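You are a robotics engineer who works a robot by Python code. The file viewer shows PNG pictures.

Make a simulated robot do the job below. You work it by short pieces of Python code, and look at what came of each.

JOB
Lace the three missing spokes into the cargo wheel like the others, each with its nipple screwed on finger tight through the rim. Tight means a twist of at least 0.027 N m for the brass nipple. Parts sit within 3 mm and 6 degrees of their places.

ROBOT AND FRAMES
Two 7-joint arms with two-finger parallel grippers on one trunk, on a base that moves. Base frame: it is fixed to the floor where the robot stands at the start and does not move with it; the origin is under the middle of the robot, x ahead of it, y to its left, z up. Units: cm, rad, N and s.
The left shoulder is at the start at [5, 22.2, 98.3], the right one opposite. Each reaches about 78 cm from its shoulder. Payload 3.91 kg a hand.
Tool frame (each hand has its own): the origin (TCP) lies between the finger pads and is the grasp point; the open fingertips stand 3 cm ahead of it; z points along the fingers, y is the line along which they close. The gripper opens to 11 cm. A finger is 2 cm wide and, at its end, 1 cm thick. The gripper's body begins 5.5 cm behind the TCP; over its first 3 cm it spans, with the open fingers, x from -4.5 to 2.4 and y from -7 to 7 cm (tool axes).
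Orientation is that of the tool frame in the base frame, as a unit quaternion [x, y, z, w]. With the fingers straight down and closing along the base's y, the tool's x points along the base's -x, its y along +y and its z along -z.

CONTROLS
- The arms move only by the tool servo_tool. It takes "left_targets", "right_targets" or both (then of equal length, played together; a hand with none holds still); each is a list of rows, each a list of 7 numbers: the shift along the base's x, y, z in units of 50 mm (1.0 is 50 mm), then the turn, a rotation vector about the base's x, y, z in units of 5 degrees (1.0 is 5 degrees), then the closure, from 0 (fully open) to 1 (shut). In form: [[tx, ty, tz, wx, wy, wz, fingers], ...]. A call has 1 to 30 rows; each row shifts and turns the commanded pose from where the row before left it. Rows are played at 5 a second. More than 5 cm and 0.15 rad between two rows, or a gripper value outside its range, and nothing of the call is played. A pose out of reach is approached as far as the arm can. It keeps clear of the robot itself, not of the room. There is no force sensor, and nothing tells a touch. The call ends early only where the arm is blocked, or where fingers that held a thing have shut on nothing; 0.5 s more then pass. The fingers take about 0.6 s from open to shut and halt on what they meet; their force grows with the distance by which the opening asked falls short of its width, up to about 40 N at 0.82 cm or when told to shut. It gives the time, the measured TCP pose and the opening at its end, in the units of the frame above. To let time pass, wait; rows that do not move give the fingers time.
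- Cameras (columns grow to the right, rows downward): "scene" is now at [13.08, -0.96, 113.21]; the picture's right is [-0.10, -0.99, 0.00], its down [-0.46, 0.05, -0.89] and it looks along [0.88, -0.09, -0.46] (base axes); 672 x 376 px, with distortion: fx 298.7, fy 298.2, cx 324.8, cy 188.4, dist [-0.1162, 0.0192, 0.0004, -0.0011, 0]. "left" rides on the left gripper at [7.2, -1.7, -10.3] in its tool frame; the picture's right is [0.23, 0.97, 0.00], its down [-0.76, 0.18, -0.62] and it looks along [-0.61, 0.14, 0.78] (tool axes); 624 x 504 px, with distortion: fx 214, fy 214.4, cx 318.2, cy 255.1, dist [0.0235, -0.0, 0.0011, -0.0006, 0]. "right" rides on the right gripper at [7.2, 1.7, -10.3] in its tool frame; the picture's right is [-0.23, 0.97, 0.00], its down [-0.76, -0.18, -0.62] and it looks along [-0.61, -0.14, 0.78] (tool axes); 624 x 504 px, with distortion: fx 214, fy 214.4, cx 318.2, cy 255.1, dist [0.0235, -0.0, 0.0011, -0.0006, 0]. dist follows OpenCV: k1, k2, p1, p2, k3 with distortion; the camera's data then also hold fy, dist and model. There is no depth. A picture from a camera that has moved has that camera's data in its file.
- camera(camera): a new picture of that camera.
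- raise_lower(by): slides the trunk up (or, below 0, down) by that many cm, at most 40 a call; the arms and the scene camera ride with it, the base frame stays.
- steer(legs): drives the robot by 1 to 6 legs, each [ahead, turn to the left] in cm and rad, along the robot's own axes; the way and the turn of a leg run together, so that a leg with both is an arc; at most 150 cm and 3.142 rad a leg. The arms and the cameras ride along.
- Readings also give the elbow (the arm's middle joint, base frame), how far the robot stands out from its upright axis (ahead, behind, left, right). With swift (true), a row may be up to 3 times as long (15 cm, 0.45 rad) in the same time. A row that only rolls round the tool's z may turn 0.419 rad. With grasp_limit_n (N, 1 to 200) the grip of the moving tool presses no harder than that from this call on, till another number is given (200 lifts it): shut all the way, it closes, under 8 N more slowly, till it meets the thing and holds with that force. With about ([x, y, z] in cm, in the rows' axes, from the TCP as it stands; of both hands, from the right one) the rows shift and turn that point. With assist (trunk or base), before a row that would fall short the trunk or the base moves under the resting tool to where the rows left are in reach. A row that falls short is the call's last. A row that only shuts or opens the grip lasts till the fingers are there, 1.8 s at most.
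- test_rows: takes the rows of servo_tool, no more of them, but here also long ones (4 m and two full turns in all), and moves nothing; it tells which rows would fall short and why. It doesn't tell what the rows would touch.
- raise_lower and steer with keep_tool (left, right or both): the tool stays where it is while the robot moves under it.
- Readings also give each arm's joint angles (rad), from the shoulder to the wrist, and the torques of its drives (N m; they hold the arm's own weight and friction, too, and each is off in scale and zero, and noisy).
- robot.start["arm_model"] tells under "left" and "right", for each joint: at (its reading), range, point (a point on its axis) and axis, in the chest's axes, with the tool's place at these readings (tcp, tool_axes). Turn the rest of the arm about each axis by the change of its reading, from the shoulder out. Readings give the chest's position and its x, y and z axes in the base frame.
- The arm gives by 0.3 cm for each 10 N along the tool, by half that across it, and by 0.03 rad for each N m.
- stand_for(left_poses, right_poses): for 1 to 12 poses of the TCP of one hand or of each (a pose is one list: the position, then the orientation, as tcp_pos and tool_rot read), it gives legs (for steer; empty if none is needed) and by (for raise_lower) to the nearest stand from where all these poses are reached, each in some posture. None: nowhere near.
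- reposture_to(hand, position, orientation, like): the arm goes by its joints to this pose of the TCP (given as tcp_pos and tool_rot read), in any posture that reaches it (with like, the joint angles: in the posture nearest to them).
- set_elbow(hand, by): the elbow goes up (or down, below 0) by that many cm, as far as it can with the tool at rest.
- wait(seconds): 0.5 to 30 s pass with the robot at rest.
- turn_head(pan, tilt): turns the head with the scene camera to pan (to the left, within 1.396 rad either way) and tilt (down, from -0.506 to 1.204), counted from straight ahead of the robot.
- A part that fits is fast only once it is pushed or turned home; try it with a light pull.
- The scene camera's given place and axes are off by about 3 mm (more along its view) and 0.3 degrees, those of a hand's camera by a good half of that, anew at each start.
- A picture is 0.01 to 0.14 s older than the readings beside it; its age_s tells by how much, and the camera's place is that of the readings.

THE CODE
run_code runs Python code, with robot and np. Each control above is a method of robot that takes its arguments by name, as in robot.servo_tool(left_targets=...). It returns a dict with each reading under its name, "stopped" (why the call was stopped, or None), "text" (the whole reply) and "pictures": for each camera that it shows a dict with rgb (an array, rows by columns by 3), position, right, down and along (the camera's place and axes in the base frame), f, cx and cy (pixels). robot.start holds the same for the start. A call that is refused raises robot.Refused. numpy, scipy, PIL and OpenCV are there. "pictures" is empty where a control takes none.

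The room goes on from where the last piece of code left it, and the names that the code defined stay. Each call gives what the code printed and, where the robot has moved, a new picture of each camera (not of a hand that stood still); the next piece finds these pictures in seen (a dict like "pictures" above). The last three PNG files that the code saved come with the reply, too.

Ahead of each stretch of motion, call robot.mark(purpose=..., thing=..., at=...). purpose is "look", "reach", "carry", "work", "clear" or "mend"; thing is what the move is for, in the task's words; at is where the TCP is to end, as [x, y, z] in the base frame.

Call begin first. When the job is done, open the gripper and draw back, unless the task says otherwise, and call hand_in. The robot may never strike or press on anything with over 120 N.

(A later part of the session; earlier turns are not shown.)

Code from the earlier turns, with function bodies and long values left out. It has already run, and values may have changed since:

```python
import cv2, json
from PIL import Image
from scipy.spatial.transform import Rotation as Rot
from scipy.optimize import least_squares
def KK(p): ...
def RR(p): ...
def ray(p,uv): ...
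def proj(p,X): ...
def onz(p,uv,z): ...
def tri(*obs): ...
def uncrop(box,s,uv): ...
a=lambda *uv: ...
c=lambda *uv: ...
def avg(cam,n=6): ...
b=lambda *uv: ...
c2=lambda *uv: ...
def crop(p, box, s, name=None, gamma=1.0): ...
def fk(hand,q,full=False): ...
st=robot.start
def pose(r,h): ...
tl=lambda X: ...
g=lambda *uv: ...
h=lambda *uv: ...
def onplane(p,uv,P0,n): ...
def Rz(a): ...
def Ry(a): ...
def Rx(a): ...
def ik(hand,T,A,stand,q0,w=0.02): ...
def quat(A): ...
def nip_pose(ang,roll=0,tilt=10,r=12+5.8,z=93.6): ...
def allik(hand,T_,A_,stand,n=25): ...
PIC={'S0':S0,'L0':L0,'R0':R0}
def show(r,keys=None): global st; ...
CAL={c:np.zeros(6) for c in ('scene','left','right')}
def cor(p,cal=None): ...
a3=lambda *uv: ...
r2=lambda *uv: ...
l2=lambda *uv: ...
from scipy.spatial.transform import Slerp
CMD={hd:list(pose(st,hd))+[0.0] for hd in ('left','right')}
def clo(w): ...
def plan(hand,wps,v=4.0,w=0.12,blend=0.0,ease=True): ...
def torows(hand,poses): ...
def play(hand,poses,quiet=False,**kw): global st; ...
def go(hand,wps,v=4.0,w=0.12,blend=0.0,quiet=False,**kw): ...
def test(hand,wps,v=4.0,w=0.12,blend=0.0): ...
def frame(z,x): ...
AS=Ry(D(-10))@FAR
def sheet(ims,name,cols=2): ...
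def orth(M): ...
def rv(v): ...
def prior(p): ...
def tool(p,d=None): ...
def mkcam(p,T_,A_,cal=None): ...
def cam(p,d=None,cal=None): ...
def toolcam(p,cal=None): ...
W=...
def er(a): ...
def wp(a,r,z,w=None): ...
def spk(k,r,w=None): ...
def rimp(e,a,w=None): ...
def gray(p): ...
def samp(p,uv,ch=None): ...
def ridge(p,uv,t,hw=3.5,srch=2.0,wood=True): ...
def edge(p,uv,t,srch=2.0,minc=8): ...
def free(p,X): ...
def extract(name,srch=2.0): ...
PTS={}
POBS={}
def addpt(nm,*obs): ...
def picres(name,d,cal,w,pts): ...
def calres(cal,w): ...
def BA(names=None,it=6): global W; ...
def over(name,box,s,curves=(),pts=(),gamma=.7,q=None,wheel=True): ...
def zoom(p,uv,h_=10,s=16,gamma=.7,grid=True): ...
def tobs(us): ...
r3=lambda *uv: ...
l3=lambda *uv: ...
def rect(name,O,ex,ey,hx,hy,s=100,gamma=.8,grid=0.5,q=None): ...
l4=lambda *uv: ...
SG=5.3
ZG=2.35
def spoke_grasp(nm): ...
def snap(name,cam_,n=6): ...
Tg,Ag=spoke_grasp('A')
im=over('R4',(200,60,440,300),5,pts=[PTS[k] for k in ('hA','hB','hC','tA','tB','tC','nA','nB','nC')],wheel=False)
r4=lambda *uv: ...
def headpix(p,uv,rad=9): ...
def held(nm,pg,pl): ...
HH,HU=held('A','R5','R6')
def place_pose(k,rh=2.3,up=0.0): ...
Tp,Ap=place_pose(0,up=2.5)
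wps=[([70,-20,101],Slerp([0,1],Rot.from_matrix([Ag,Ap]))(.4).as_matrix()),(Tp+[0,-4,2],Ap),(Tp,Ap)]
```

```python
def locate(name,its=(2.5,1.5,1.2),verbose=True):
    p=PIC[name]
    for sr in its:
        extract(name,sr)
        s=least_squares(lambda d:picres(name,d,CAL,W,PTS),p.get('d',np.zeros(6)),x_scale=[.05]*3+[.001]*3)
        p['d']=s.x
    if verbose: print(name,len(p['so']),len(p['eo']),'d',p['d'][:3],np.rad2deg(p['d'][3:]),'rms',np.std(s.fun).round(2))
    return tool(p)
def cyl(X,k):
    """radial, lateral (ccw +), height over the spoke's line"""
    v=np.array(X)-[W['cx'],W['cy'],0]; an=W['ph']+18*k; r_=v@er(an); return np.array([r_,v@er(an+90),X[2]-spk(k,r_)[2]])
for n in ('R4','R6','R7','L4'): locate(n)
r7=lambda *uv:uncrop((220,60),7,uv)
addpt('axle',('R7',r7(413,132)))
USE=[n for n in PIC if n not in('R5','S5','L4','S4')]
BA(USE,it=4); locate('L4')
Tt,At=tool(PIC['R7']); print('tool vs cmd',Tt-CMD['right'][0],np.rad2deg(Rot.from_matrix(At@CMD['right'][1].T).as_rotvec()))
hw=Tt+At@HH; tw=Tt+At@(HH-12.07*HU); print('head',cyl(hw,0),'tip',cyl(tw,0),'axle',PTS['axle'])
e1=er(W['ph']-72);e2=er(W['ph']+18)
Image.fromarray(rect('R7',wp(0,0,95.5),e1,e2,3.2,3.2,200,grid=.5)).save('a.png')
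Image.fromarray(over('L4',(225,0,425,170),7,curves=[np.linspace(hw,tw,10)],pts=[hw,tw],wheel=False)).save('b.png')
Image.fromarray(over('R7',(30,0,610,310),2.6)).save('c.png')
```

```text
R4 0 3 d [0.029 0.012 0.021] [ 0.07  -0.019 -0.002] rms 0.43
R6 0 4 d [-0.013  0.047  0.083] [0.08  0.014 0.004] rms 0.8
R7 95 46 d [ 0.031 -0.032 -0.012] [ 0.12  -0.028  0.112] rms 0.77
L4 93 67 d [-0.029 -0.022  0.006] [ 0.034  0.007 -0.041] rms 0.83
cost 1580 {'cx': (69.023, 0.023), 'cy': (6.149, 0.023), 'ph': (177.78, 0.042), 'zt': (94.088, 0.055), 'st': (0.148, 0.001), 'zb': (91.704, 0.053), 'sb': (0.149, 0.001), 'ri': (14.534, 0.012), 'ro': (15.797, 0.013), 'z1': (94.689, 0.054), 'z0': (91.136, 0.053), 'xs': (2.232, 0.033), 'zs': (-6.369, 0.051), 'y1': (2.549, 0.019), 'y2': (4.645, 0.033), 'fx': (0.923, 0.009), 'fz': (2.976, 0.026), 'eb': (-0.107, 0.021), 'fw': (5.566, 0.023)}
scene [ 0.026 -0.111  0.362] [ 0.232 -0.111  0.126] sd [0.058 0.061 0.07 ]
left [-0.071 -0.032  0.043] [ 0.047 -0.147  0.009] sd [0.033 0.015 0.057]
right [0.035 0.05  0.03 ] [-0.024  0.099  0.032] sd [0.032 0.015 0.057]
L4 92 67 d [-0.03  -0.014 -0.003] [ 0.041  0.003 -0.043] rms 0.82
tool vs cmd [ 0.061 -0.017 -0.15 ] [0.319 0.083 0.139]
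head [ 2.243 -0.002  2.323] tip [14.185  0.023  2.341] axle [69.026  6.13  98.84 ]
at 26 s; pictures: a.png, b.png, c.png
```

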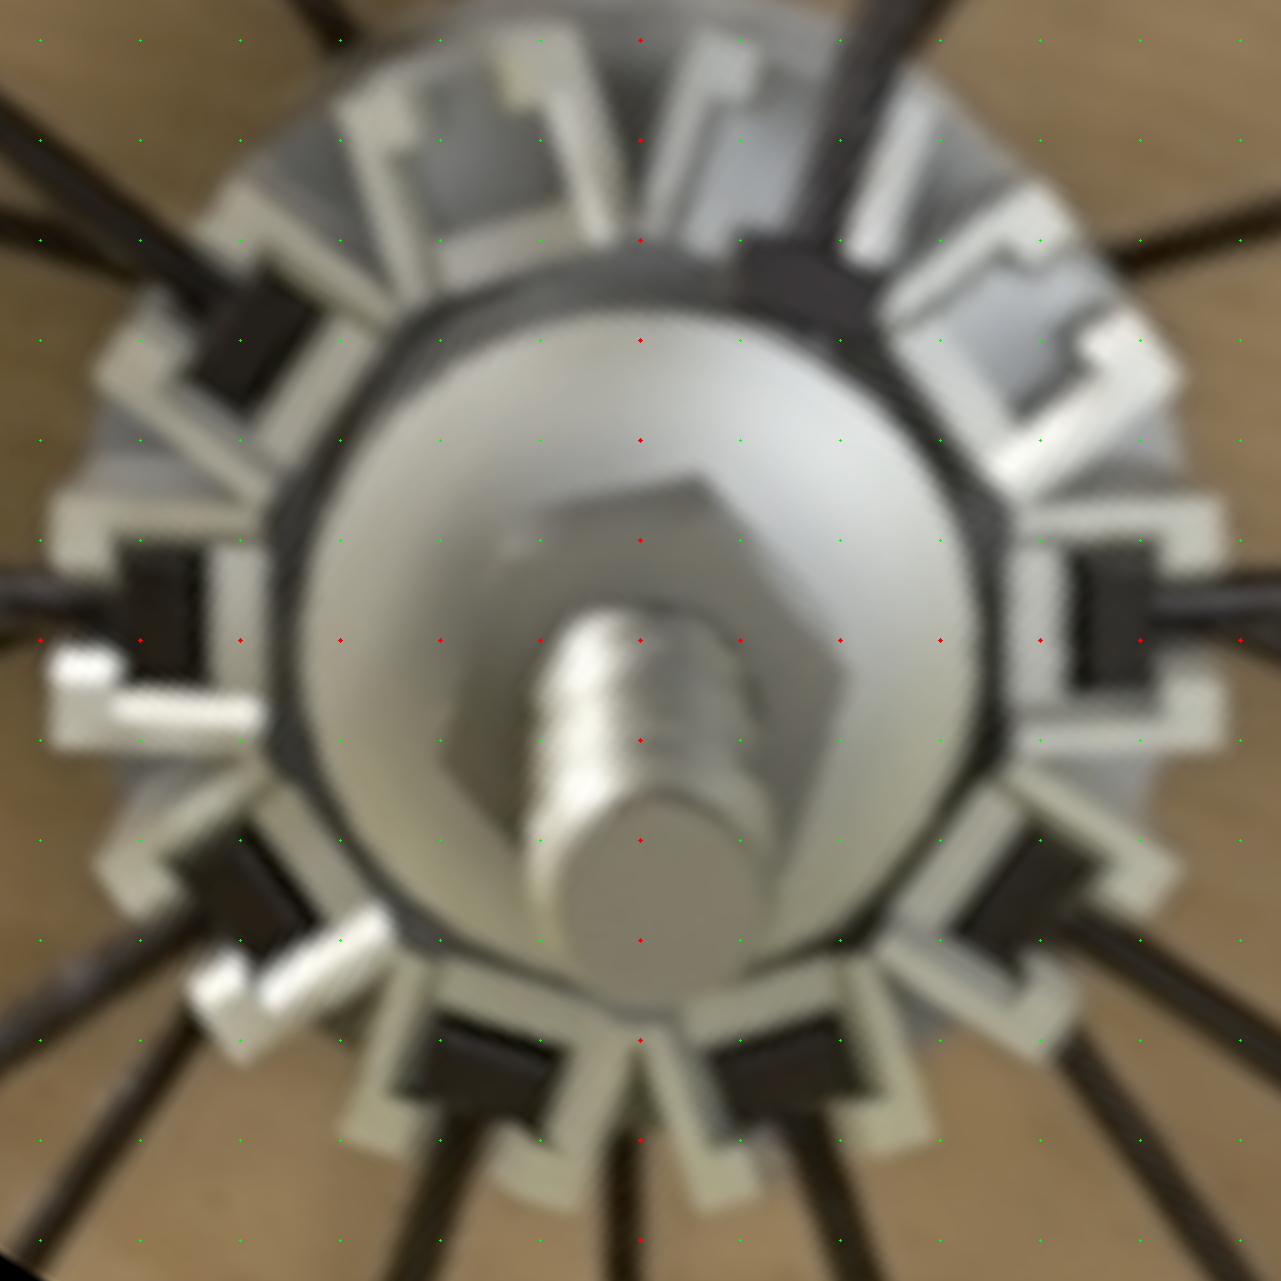

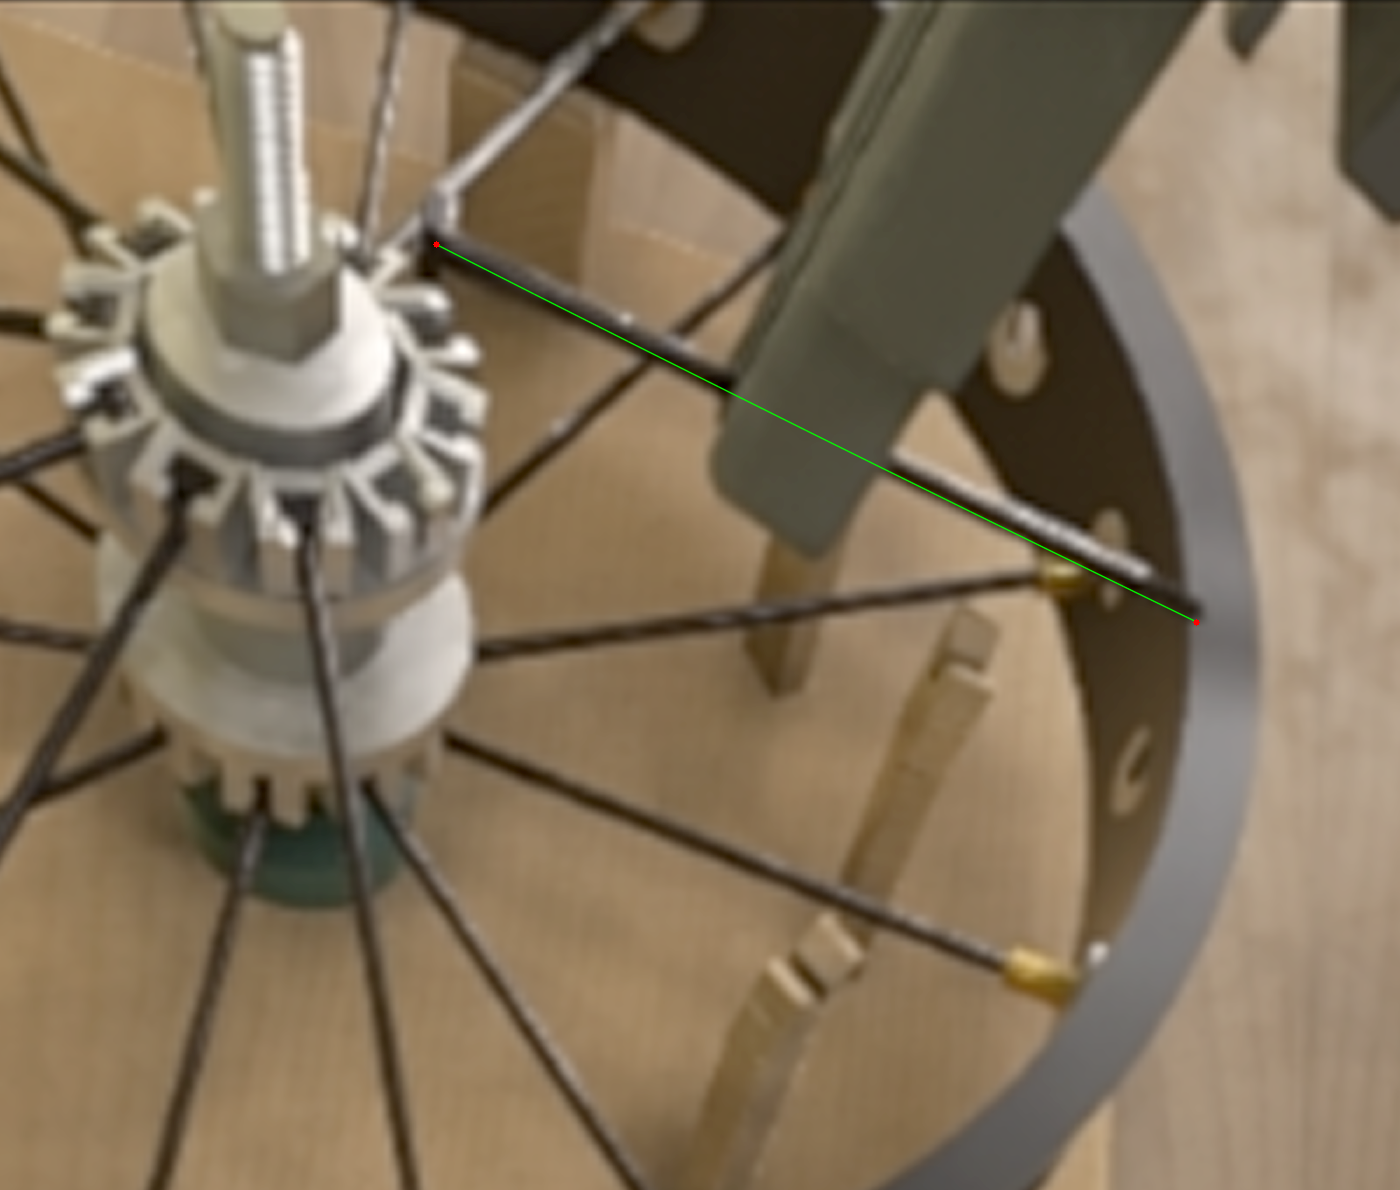

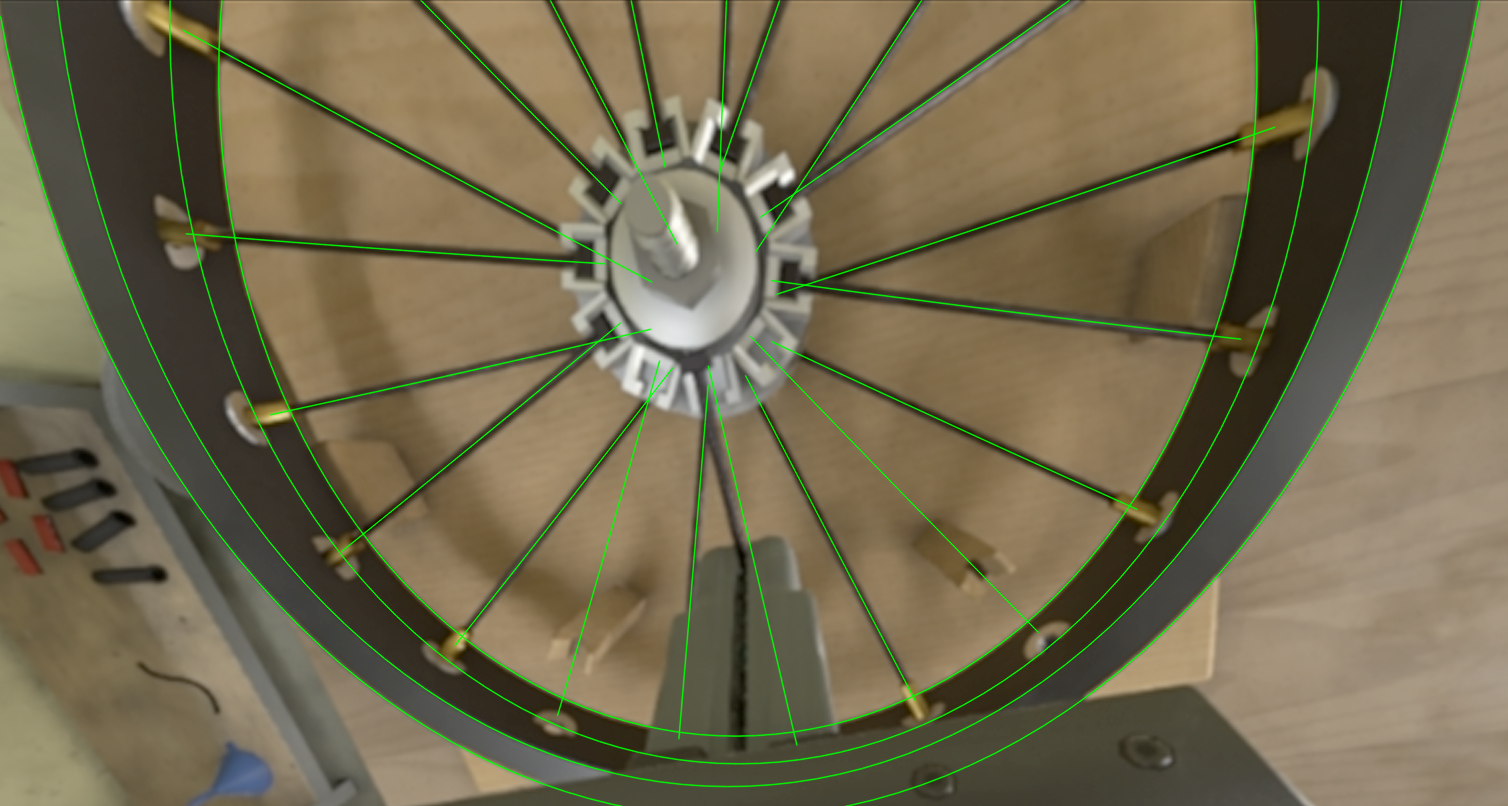

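```python
def sdir(k):
    u=spk(k,12.)-spk(k,2.); return u/np.linalg.norm(u)      # outward along spoke
def snorm(k): return np.cross(sdir(k),er(W['ph']+18*k+90))
ims=[rect('R7',spk(k,2.35)+0.38*snorm(k),sdir(k),er(W['ph']+18*k+90),.8,.8,250,grid=.2) for k in (2,18,4,16,6,14)]
sheet(ims,'a.png',3)
for k in (2,18,6,14):
    im=rect('R7',spk(k,2.35)+0.38*snorm(k),sdir(k),er(W['ph']+18*k+90),.8,.8,20,grid=0,gamma=1).astype(float).mean(2)
    print(k,'mid',im[16].astype(int),'\n   +.3',im[10].astype(int),'\n   -.3',im[22].astype(int))
```

```text
2 mid [126  91  77  77  71  67  85 114 123 127 123 109  83  74  75  79  81  84  86  88  88  90  90  91  90  89  90  96 103 103  94  83  78] 
   +.3 [109  77  69  67  53  50  86 125 139 141 135 117  85  73  75  82  86  90  92  93  95 101 116 125 127 126 127 128 127 116  86  57  46] 
   -.3 [ 95  69  66  67  69  75  91 112 122 120 119 102  80  71  66  71  72  76  79  78  84  99 128 143 145 146 144 143 137 129 113  99  93]
18 mid [182 115  48  29  54 102 156 188 195 193 184 161 143 139 139 138 138 138 135 128 124 126 126 131 137 142 139 114  70  30  14  11  11] 
   +.3 [136  73  39  31  49  99 155 184 192 191 186 175 168 168 169 169 169 171 173 163 143 131 146 155 157 154 149 137 110  88  82  81  81] 
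   -.3 [147  82  39  37  58 108 170 203 206 201 189 160 136 124 124 124 120 118 117 117 129 164 207 224 224 223 217 185 128  89  85  89  90]
6 mid [136 114  75  45  40  64 104 128 136 135 122  83  36  11  16  18  18  17  17  17  18  17  15  14  16  18  22  22  24  24  23  24  26] 
   +.3 [126 104  62  36  37  57 100 128 141 137 128 103  91  90  95  91  93  99  99  88  96 130 175 199 206 202 205 177 115  63  55  56  57] 
   -.3 [126  82  42  28  39  72 114 145 152 152 136  93  36  13  19  23  21  19  20  20  30  62  99 120 125 125 124 111  74  49  46  48  48]
14 mid [130 118  85  53  60 100 132 139 138 130  97  50  22  22  23  22  21  21  21  22  22  20  19  22  24  25  25  27  28  30  31  32  32] 
   +.3 [131 102  59  32  57 101 133 139 139 128  96  53  24  22  25  24  23  23  20  26  47  80 111 125 125 126 118 105  89  82  81  83  84] 
   -.3 [122 107  72  43  60 102 130 134 131 122  91  54  35  38  41  41  40  40  38  41  56  86 118 135 136 134 129 107  84  75  78  83  87]
at 26 s; pictures: a.png
```

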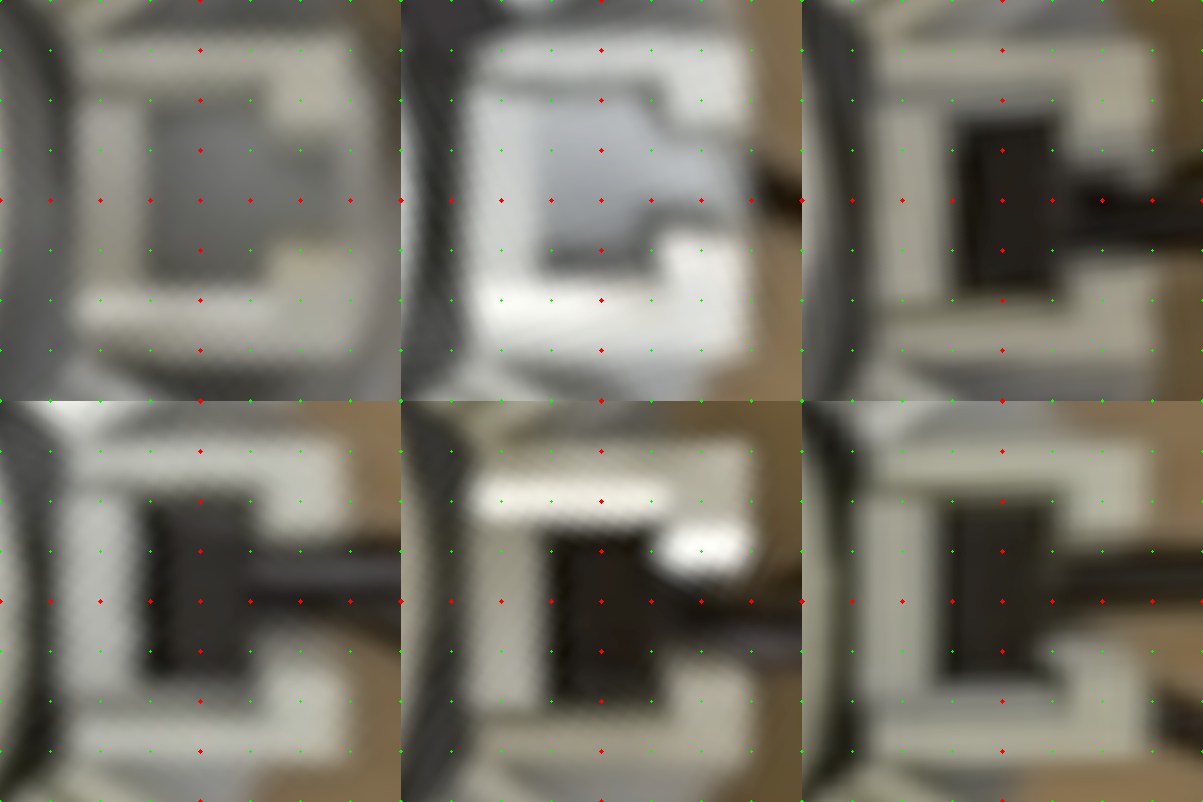

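```python
q=cam('L4'); Tt,At=tool(PIC['R7'])
pts_=[]
for u in [(500,268),(600,319),(720,378),(900,463),(1201,608)]:
    X=At.T@(onplane(q,uncrop((225,0),7,u),Tt,At[:,1])-Tt); pts_.append(X); print(X,'model z',HH[2]+(X[0]-HH[0])*HU[2]/HU[0])
pts_=np.array(pts_); k_=np.polyfit(pts_[:,0],pts_[:,2],1); print(k_)
o,d=ray(toolcam('R6'),(296.9,139.2)); zz=0.5*(HH[2]+np.polyval(k_,HH[0])); HH=o+d*(zz-o[2])/d[2]; HU=np.array([1,0,k_[0]]);HU/=np.linalg.norm(HU); print(HH,HU)
RH=2.36
def spoke_state(name,k):
    Tt,At=locate(name); hw=Tt+At@HH; tw=Tt+At@(HH-12.07*HU); ch=cyl(hw,k)
    print('head',ch,'off pocket axis %.3f'%(ch[0]-RH-0.146*ch[2]),'tip',cyl(tw,k),' tool-cmd',Tt-CMD['right'][0],np.rad2deg(Rot.from_matrix(At@CMD['right'][1].T).as_rotvec()))
    return Tt,At
def rel(Tt,At,Tw,Aw,hand='right',kr=1.0,pt=np.zeros(3)):
    """command that takes the measured pose to the wanted one (point pt of the tool exactly)"""
    Tc,Ac,_=CMD[hand]; dR=Rot.from_rotvec(kr*Rot.from_matrix(Aw@At.T).as_rotvec()).as_matrix(); An=dR@Ac
    return Tc+Ac@pt+(Tw+Aw@pt-Tt-At@pt)-An@pt,An
Tw,Aw=place_pose(0,RH+0.10,0.95)
go('right',[rel(Tt,At,Tw,Aw,pt=HH)],v=0.8)
snap('R8','right',8);snap('L5','left',6)
Tt,At=spoke_state('R8',0)
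sheet([crop(PIC['R8'],(255,95,345,185),8,None,.7),crop(PIC['L5'],(265,10,415,160),4.8,None,.6)],'a.png')
```

```text
[4.329 0.    2.932] model z 3.0183096374299803
[ 2.946 -0.     2.702] model z 2.7857386072738337
[1.216 0.    2.396] model z 2.494773206628368
[-1.527  0.     1.878] model z 2.033306772053688
[-6.649 -0.     0.979] model z 1.171805504714545
[0.179 2.166]
[5.169 0.    3.123] [0.984 0.    0.176]
stopped: None | t 27.2
right [60.63, 6.46, 97.4] [0.986, -0.02, 0.163, 0.006] w 0.15 
  q [1.712, 0.206, -1.569, 1.618, -1.758, 1.599, 1.553] 
  tau [8.3, 0.12, 7.18, -0.44, -0.42, -0.09, -0.02] elbow [51.01, -21.84, 114.31]
  err [ 0.016 -0.03   0.078] [ 0.005 -0.099 -0.011]
R8 84 42 d [-0.005 -0.021 -0.088] [-0.021  0.064 -0.098] rms 0.76
head [2.489 0.137 1.108] off pocket axis -0.033 tip [14.425  0.087  1.082]  tool-cmd [ 0.025 -0.113 -0.009] [-0.09  -0.021 -0.156]
at 27 s; pictures: scene, right, a.png
```

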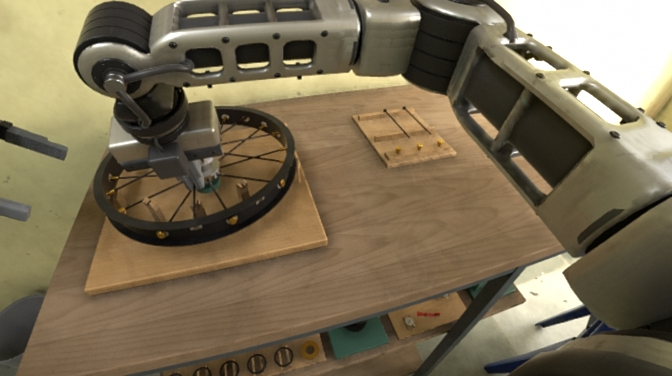

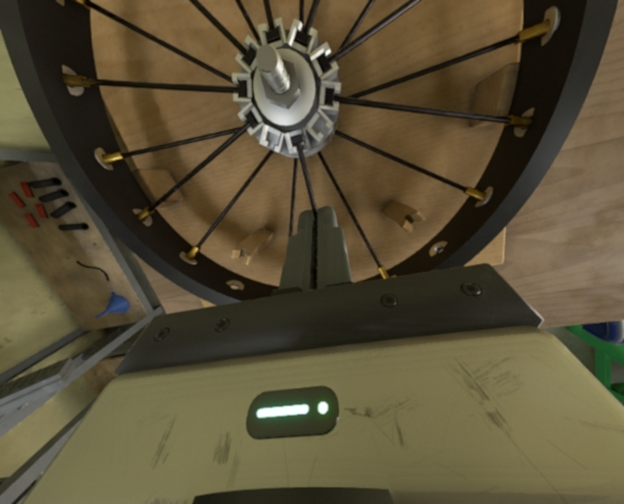

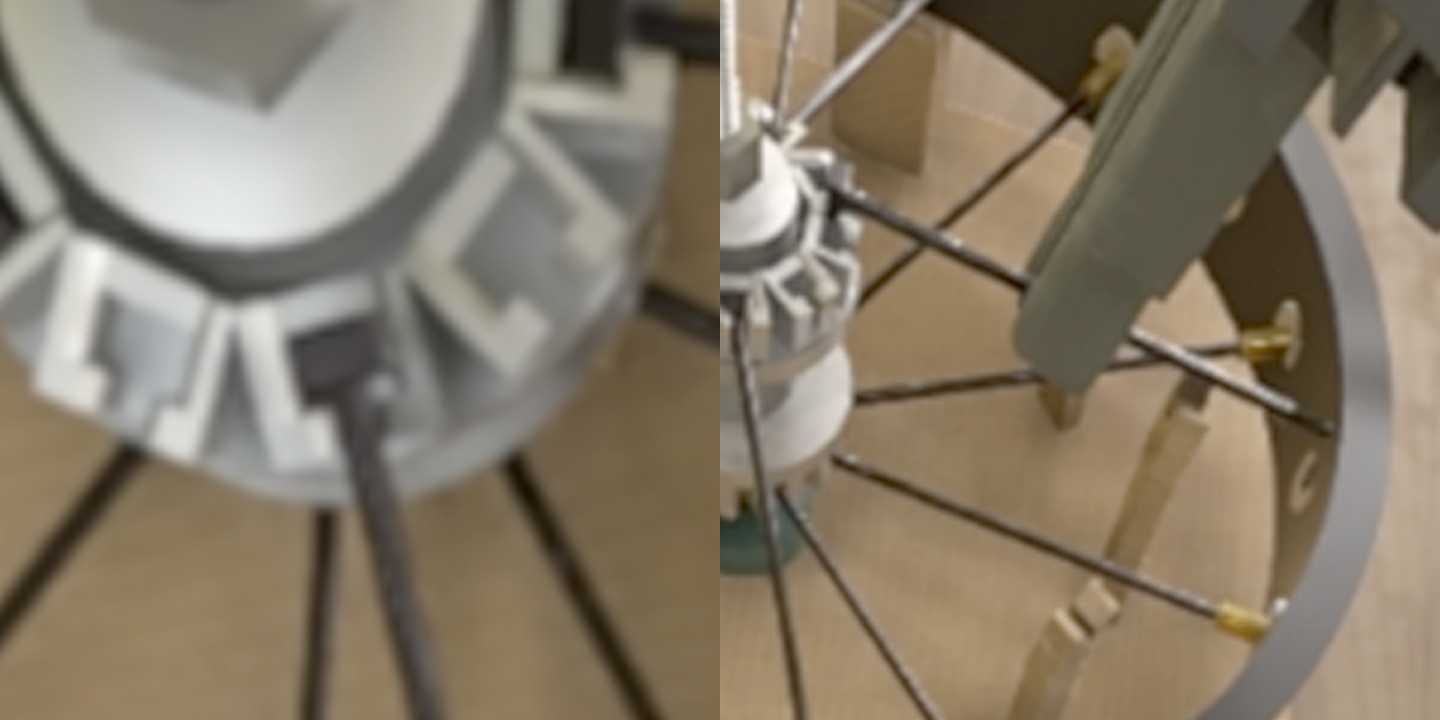

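```python
def head_to(k,Tt,At,h,dr=0.0,gain=1.0):
    want=spk(k,RH+0.146*h+dr)+[0,0,h]; return CMD['right'][0]+gain*(want-(Tt+At@HH)),CMD['right'][1]
go('right',[head_to(0,Tt,At,0.78)],v=0.4)
snap('R9','right',8)
Tt,At=spoke_state('R9',0)
print(headpix(PIC['R9'],(297,139)))
crop(PIC['R9'],(255,95,345,185),10,'a.png',.7);
```

```text
stopped: None | t 27.8
right [60.58, 6.56, 96.9] [0.986, -0.02, 0.163, 0.007] w 0.15 
  q [1.705, 0.201, -1.574, 1.616, -1.765, 1.593, 1.559] 
  tau [8.25, -0.7, 7.15, -0.84, -0.34, -0.08, -0.07] elbow [51.14, -21.63, 114.29]
  err [-0.054 -0.066 -0.096] [-0.108 -0.096 -0.03 ]
R9 78 40 d [ 0.036  0.11  -0.067] [ 0.063  0.024 -0.066] rms 0.82
head [ 2.522 -0.033  0.701] off pocket axis 0.059 tip [14.458 -0.086  0.683]  tool-cmd [-0.021 -0.076 -0.091] [-0.095  0.013 -0.172]
[297.673 138.115]
at 28 s; pictures: scene, right, a.png
```

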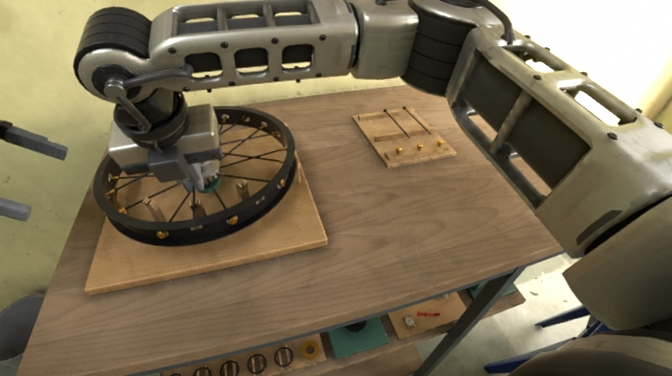

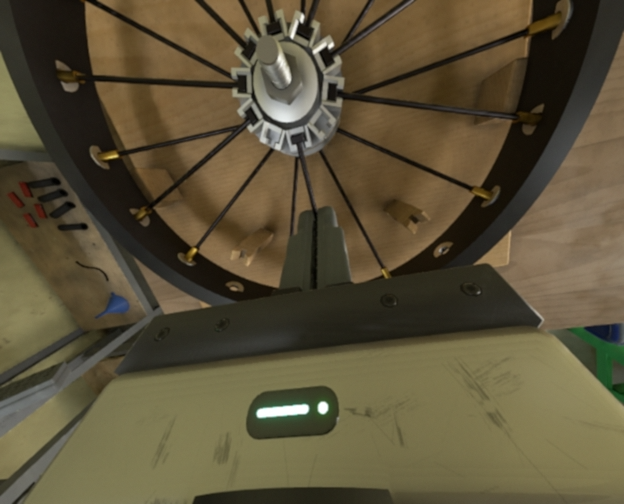

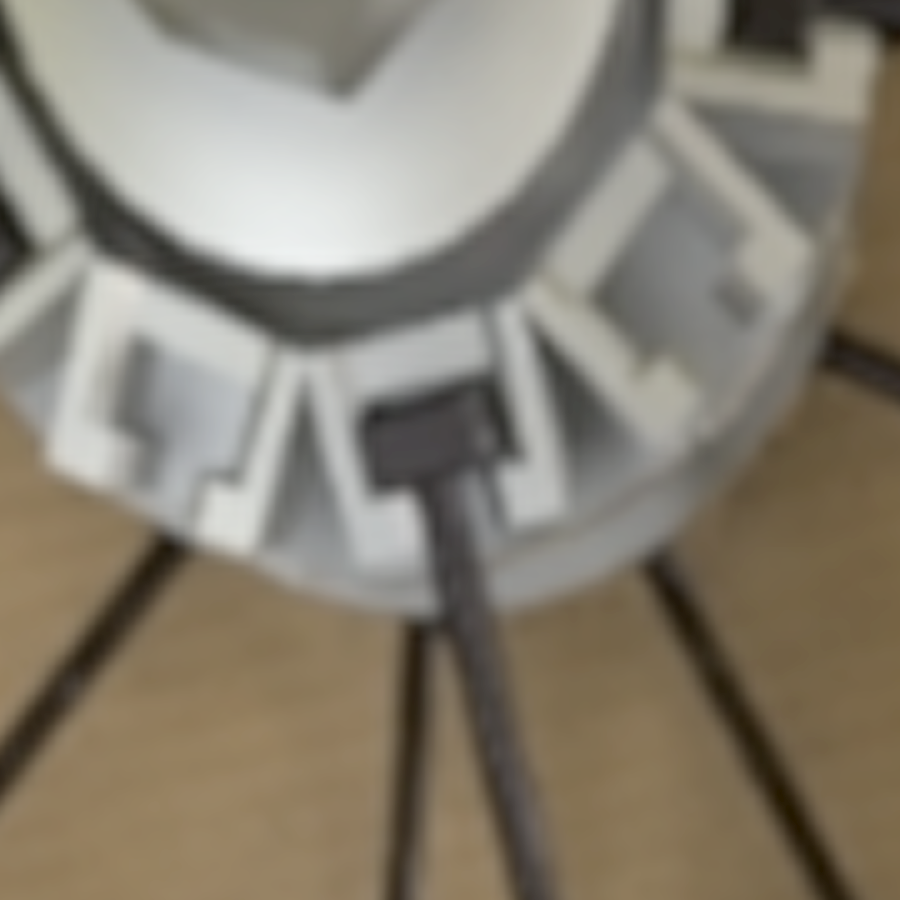

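```python
g_=CMD['right'][2]
play('right',[(*head_to(0,Tt,At,h_),g_) for h_ in (0.7,0.55,0.4,0.3)])
snap('R10','right',8); snap('L6','left',6)
Tt,At=spoke_state('R10',0); locate('L6')
hw=Tt+At@HH; tw=Tt+At@(HH-12.07*HU)
sheet([over('R10',(255,95,345,185),8,pts=[hw],wheel=False),over('L6',(265,10,415,160),4.8,pts=[hw,tw,(hw+3*tw)/4],wheel=False,gamma=.6)],'a.png')
```

```text
stopped: None | t 28.8
right [60.74, 6.67, 96.63] [0.987, -0.02, 0.162, 0.007] w 0.15 
  q [1.7, 0.201, -1.578, 1.611, -1.77, 1.588, 1.555] 
  tau [8.26, -0.04, 6.73, -0.26, -0.54, -0.04, 0.06] elbow [51.16, -21.87, 113.98]
  err [-0.011  0.082  0.018] [-0.105  0.035 -0.028]
R10 76 38 d [-0.003 -0.088 -0.063] [ 0.04   0.047 -0.054] rms 0.77
head [ 2.365 -0.021  0.358] off pocket axis -0.047 tip [14.303 -0.066  0.35 ]  tool-cmd [ 0.02  -0.06  -0.022] [-0.104  0.065 -0.135]
L6 91 65 d [-0.028 -0.015  0.   ] [ 0.031  0.005 -0.05 ] rms 0.82
at 29 s; pictures: scene, right, a.png
```

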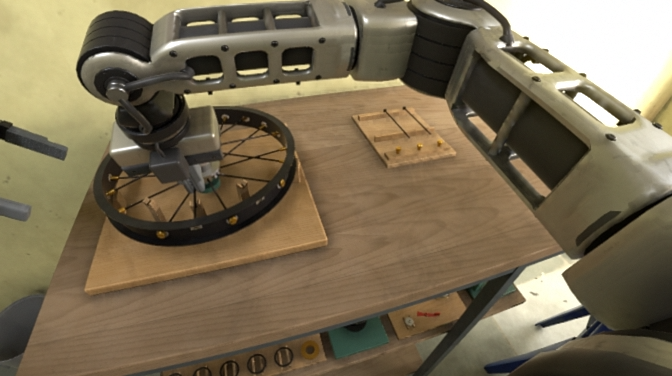

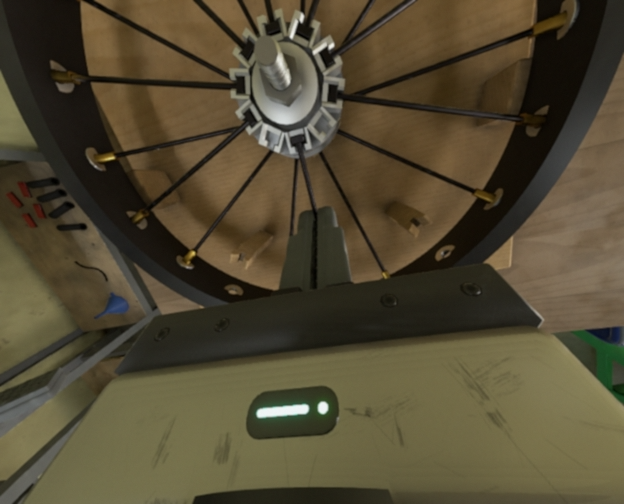

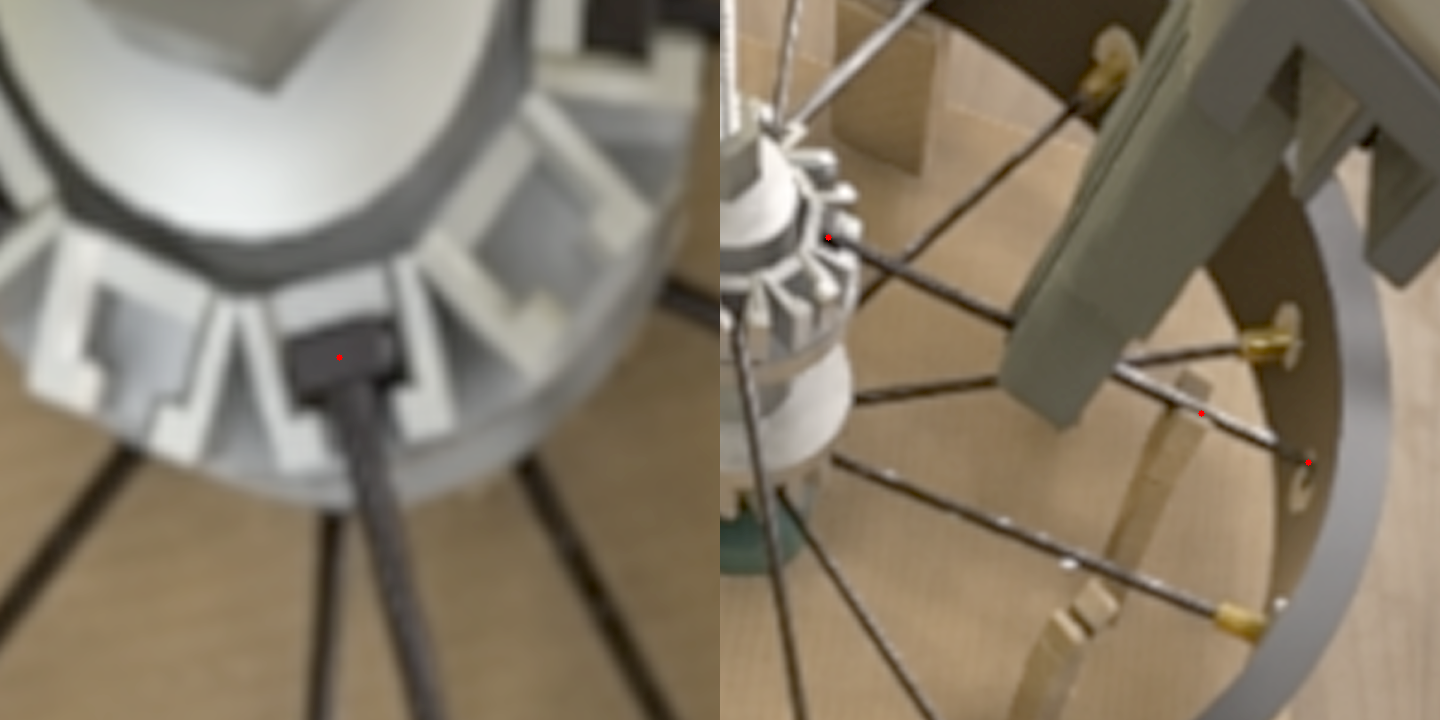

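```python
play('right',[(*head_to(0,Tt,At,h_),g_) for h_ in (0.3,0.15,0.02)])
snap('R11','right',8); snap('L7','left',6)
Tt,At=spoke_state('R11',0); locate('L7')
hw=Tt+At@HH; tw=Tt+At@(HH-12.07*HU)
sheet([over('R11',(255,95,345,185),8,pts=[hw],wheel=False),over('L7',(265,10,415,160),4.8,pts=[hw,tw,(hw+3*tw)/4,(3*hw+tw)/4],wheel=False,gamma=.6)],'a.png')
```

```text
stopped: None | t 29.6
right [60.7, 6.6, 96.44] [0.987, -0.02, 0.162, 0.007] w 0.15 
  q [1.695, 0.202, -1.583, 1.614, -1.775, 1.583, 1.557] 
  tau [8.43, -0.11, 7.0, -0.4, -0.35, -0.07, -0.01] elbow [50.97, -21.44, 113.75]
  err [-0.052  0.033  0.165] [-0.105  0.035 -0.028]
R11 75 37 d [ 0.036 -0.022 -0.074] [ 0.02   0.077 -0.011] rms 0.69
head [2.38  0.007 0.034] off pocket axis 0.016 tip [14.319 -0.039  0.026]  tool-cmd [ 0.002 -0.065 -0.011] [-0.115  0.064 -0.143]
L7 94 63 d [-0.032 -0.011  0.005] [ 0.04   0.019 -0.052] rms 0.84
at 30 s; pictures: scene, right, a.png
```

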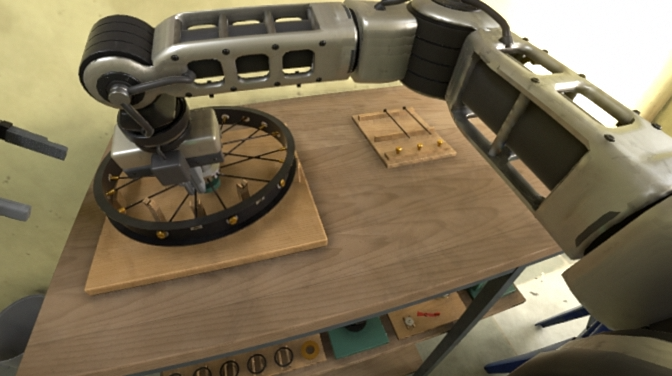

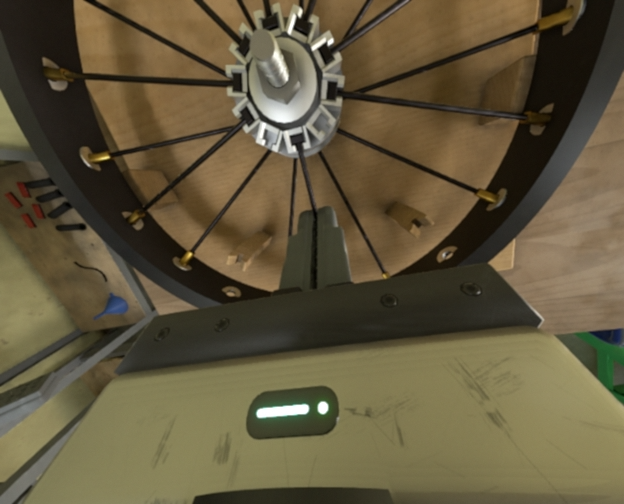

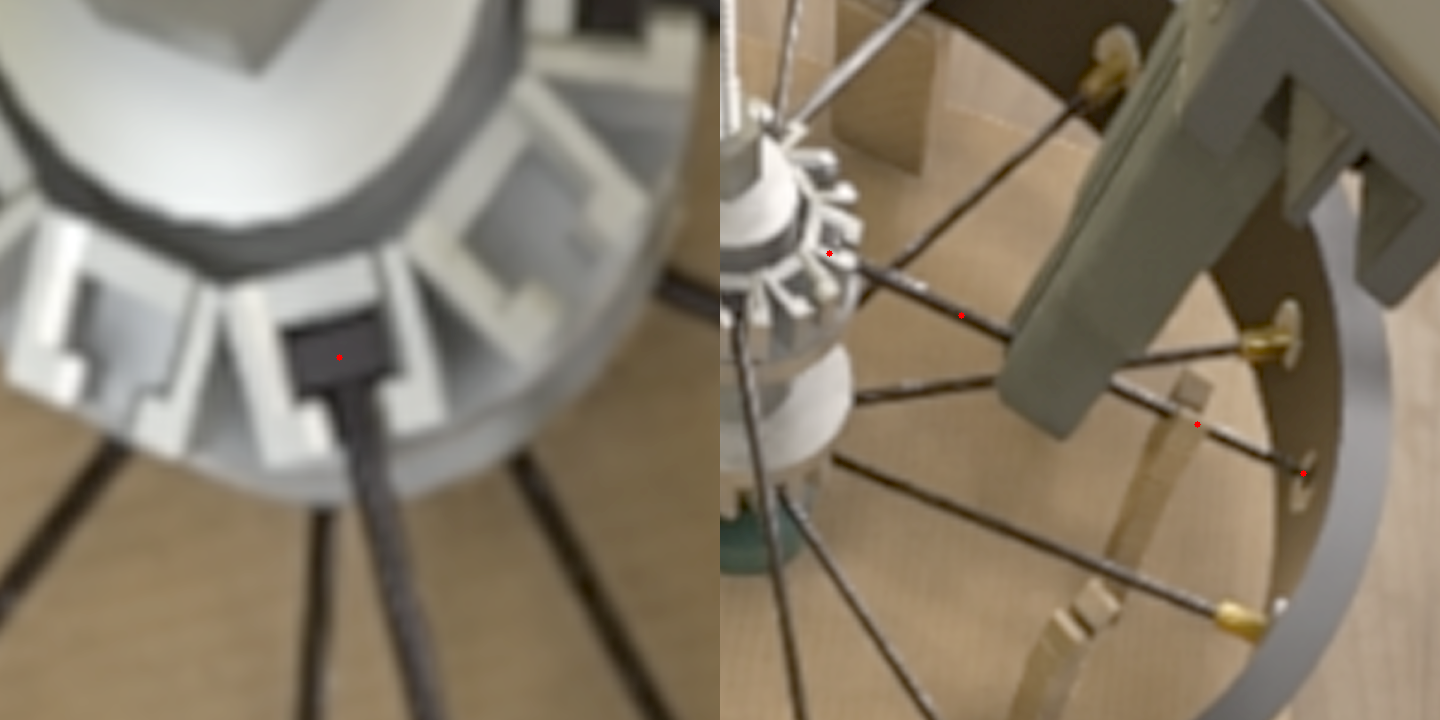

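```python
Tc,Ac,_=CMD['right']
robot.mark(purpose='clear',thing='first spoke',at=list(Tc+[0,0,3.5]))
go('right',[(Tc,Ac,clo(2.4))],quiet=True)
go('right',[(Tc+[0,0,3.5],Ac)],v=2)
snap('R12','right',8); snap('L8','left',8); locate('R12'); locate('L8')
sheet([over('R12',(230,90,390,290),4.5,pts=[spk(0,r_) for r_ in (2.37,5,8,11,14.3)],wheel=False),over('L8',(265,10,415,160),4.8,pts=[spk(0,r_) for r_ in (2.37,5,8,11,14.3)],wheel=False,gamma=.6)],'a.png')
```

```text
stopped: None | t 31.4
right [60.74, 6.59, 99.74] [0.987, -0.02, 0.162, 0.007] w 2.35 
  q [1.749, 0.195, -1.536, 1.583, -1.721, 1.634, 1.525] 
  tau [8.84, -0.06, 7.11, -1.26, -0.42, -0.04, -0.05] elbow [50.83, -21.5, 115.66]
  err [-0.012  0.023 -0.035] [-0.105  0.035 -0.028]
R12 96 47 d [ 0.067  0.019 -0.064] [ 0.072 -0.011 -0.042] rms 0.77
L8 91 68 d [-0.032 -0.015  0.005] [ 0.047  0.017 -0.046] rms 0.89
at 31 s; pictures: scene, right, a.png
```

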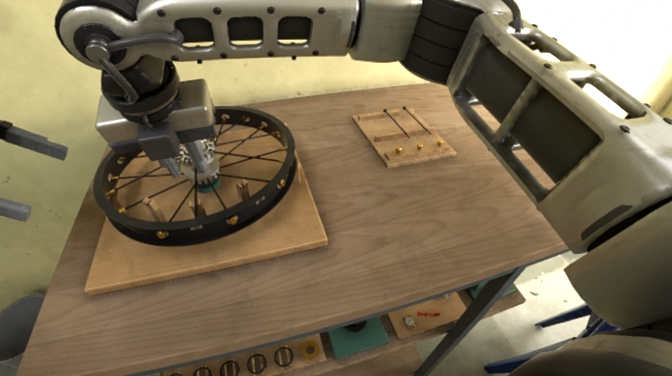

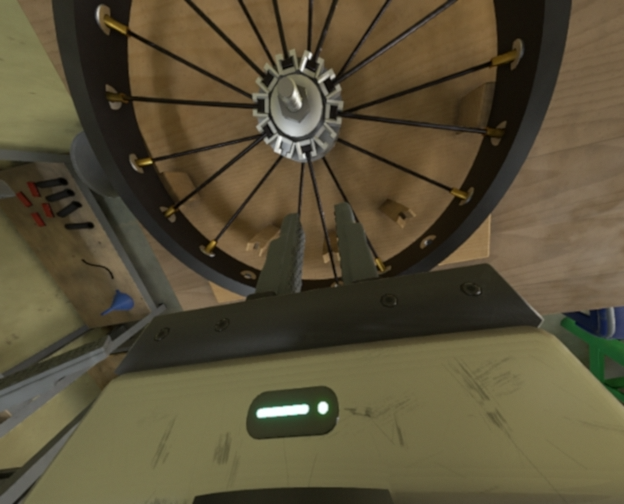

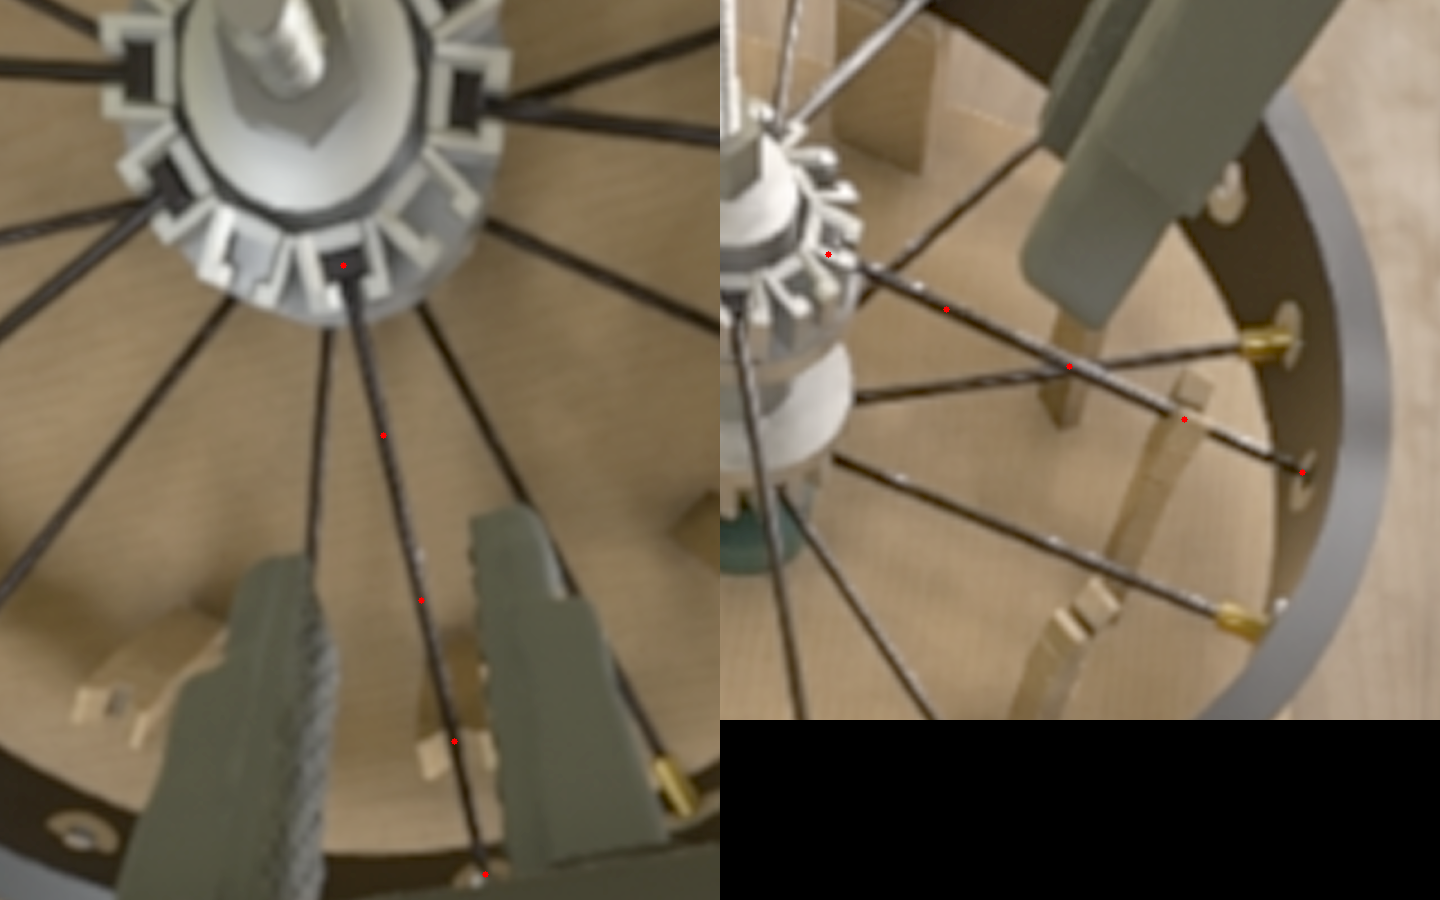

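```python
USE+=['R8','R11','R12']; BA(USE,it=3)
def mid(A1,A2,f): return Slerp([0,1],Rot.from_matrix([A1,A2]))(f).as_matrix()
Tg,Ag=spoke_grasp('B'); Tc,Ac,_=CMD['right']
robot.mark(purpose='reach',thing='second spoke',at=list(Tg))
go('right',[(Tc+[0.5,-5,1.5],mid(Ac,Ag,.1)),(Tg+[-1.5,3,6],Ag),(Tg+[0,0,2],Ag),(Tg,Ag)],v=3.5,blend=0.8)
snap('R13','right',6)
Image.fromarray(over('R13',(230,80,410,290),4,pts=[PTS[k] for k in ('hB','hC','tB','tC')],wheel=False)).save('a.png')
```

```text
cost 1785 {'cx': (69.017, 0.019), 'cy': (6.149, 0.018), 'ph': (177.794, 0.038), 'zt': (94.119, 0.051), 'st': (0.149, 0.001), 'zb': (91.737, 0.05), 'sb': (0.149, 0.001), 'ri': (14.537, 0.011), 'ro': (15.796, 0.012), 'z1': (94.73, 0.051), 'z0': (91.16, 0.05), 'xs': (2.236, 0.031), 'zs': (-6.367, 0.048), 'y1': (2.554, 0.018), 'y2': (4.653, 0.031), 'fx': (0.924, 0.009), 'fz': (2.984, 0.026), 'eb': (-0.129, 0.018), 'fw': (5.571, 0.021)}
scene [ 0.038 -0.135  0.345] [ 0.23  -0.098  0.132] sd [0.055 0.06  0.065]
left [-0.057 -0.036  0.039] [ 0.067 -0.149  0.02 ] sd [0.03  0.014 0.053]
right [0.049 0.055 0.031] [0.012 0.109 0.022] sd [0.028 0.013 0.052]
stopped: None | t 35.1
right [76.76, -34.72, 90.77] [0.996, -0.015, 0.087, -0.001] w 2.35 
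  q [1.527, 0.838, -1.517, 0.958, -1.648, 1.401, 0.258] 
  tau [8.89, -0.06, 5.73, 0.81, -0.15, -0.37, -0.04] elbow [44.8, -39.14, 109.4]
  err [-0.049  0.006  0.09 ] [ 0.264  0.012 -0.053]
at 35 s; pictures: scene, right, a.png
```

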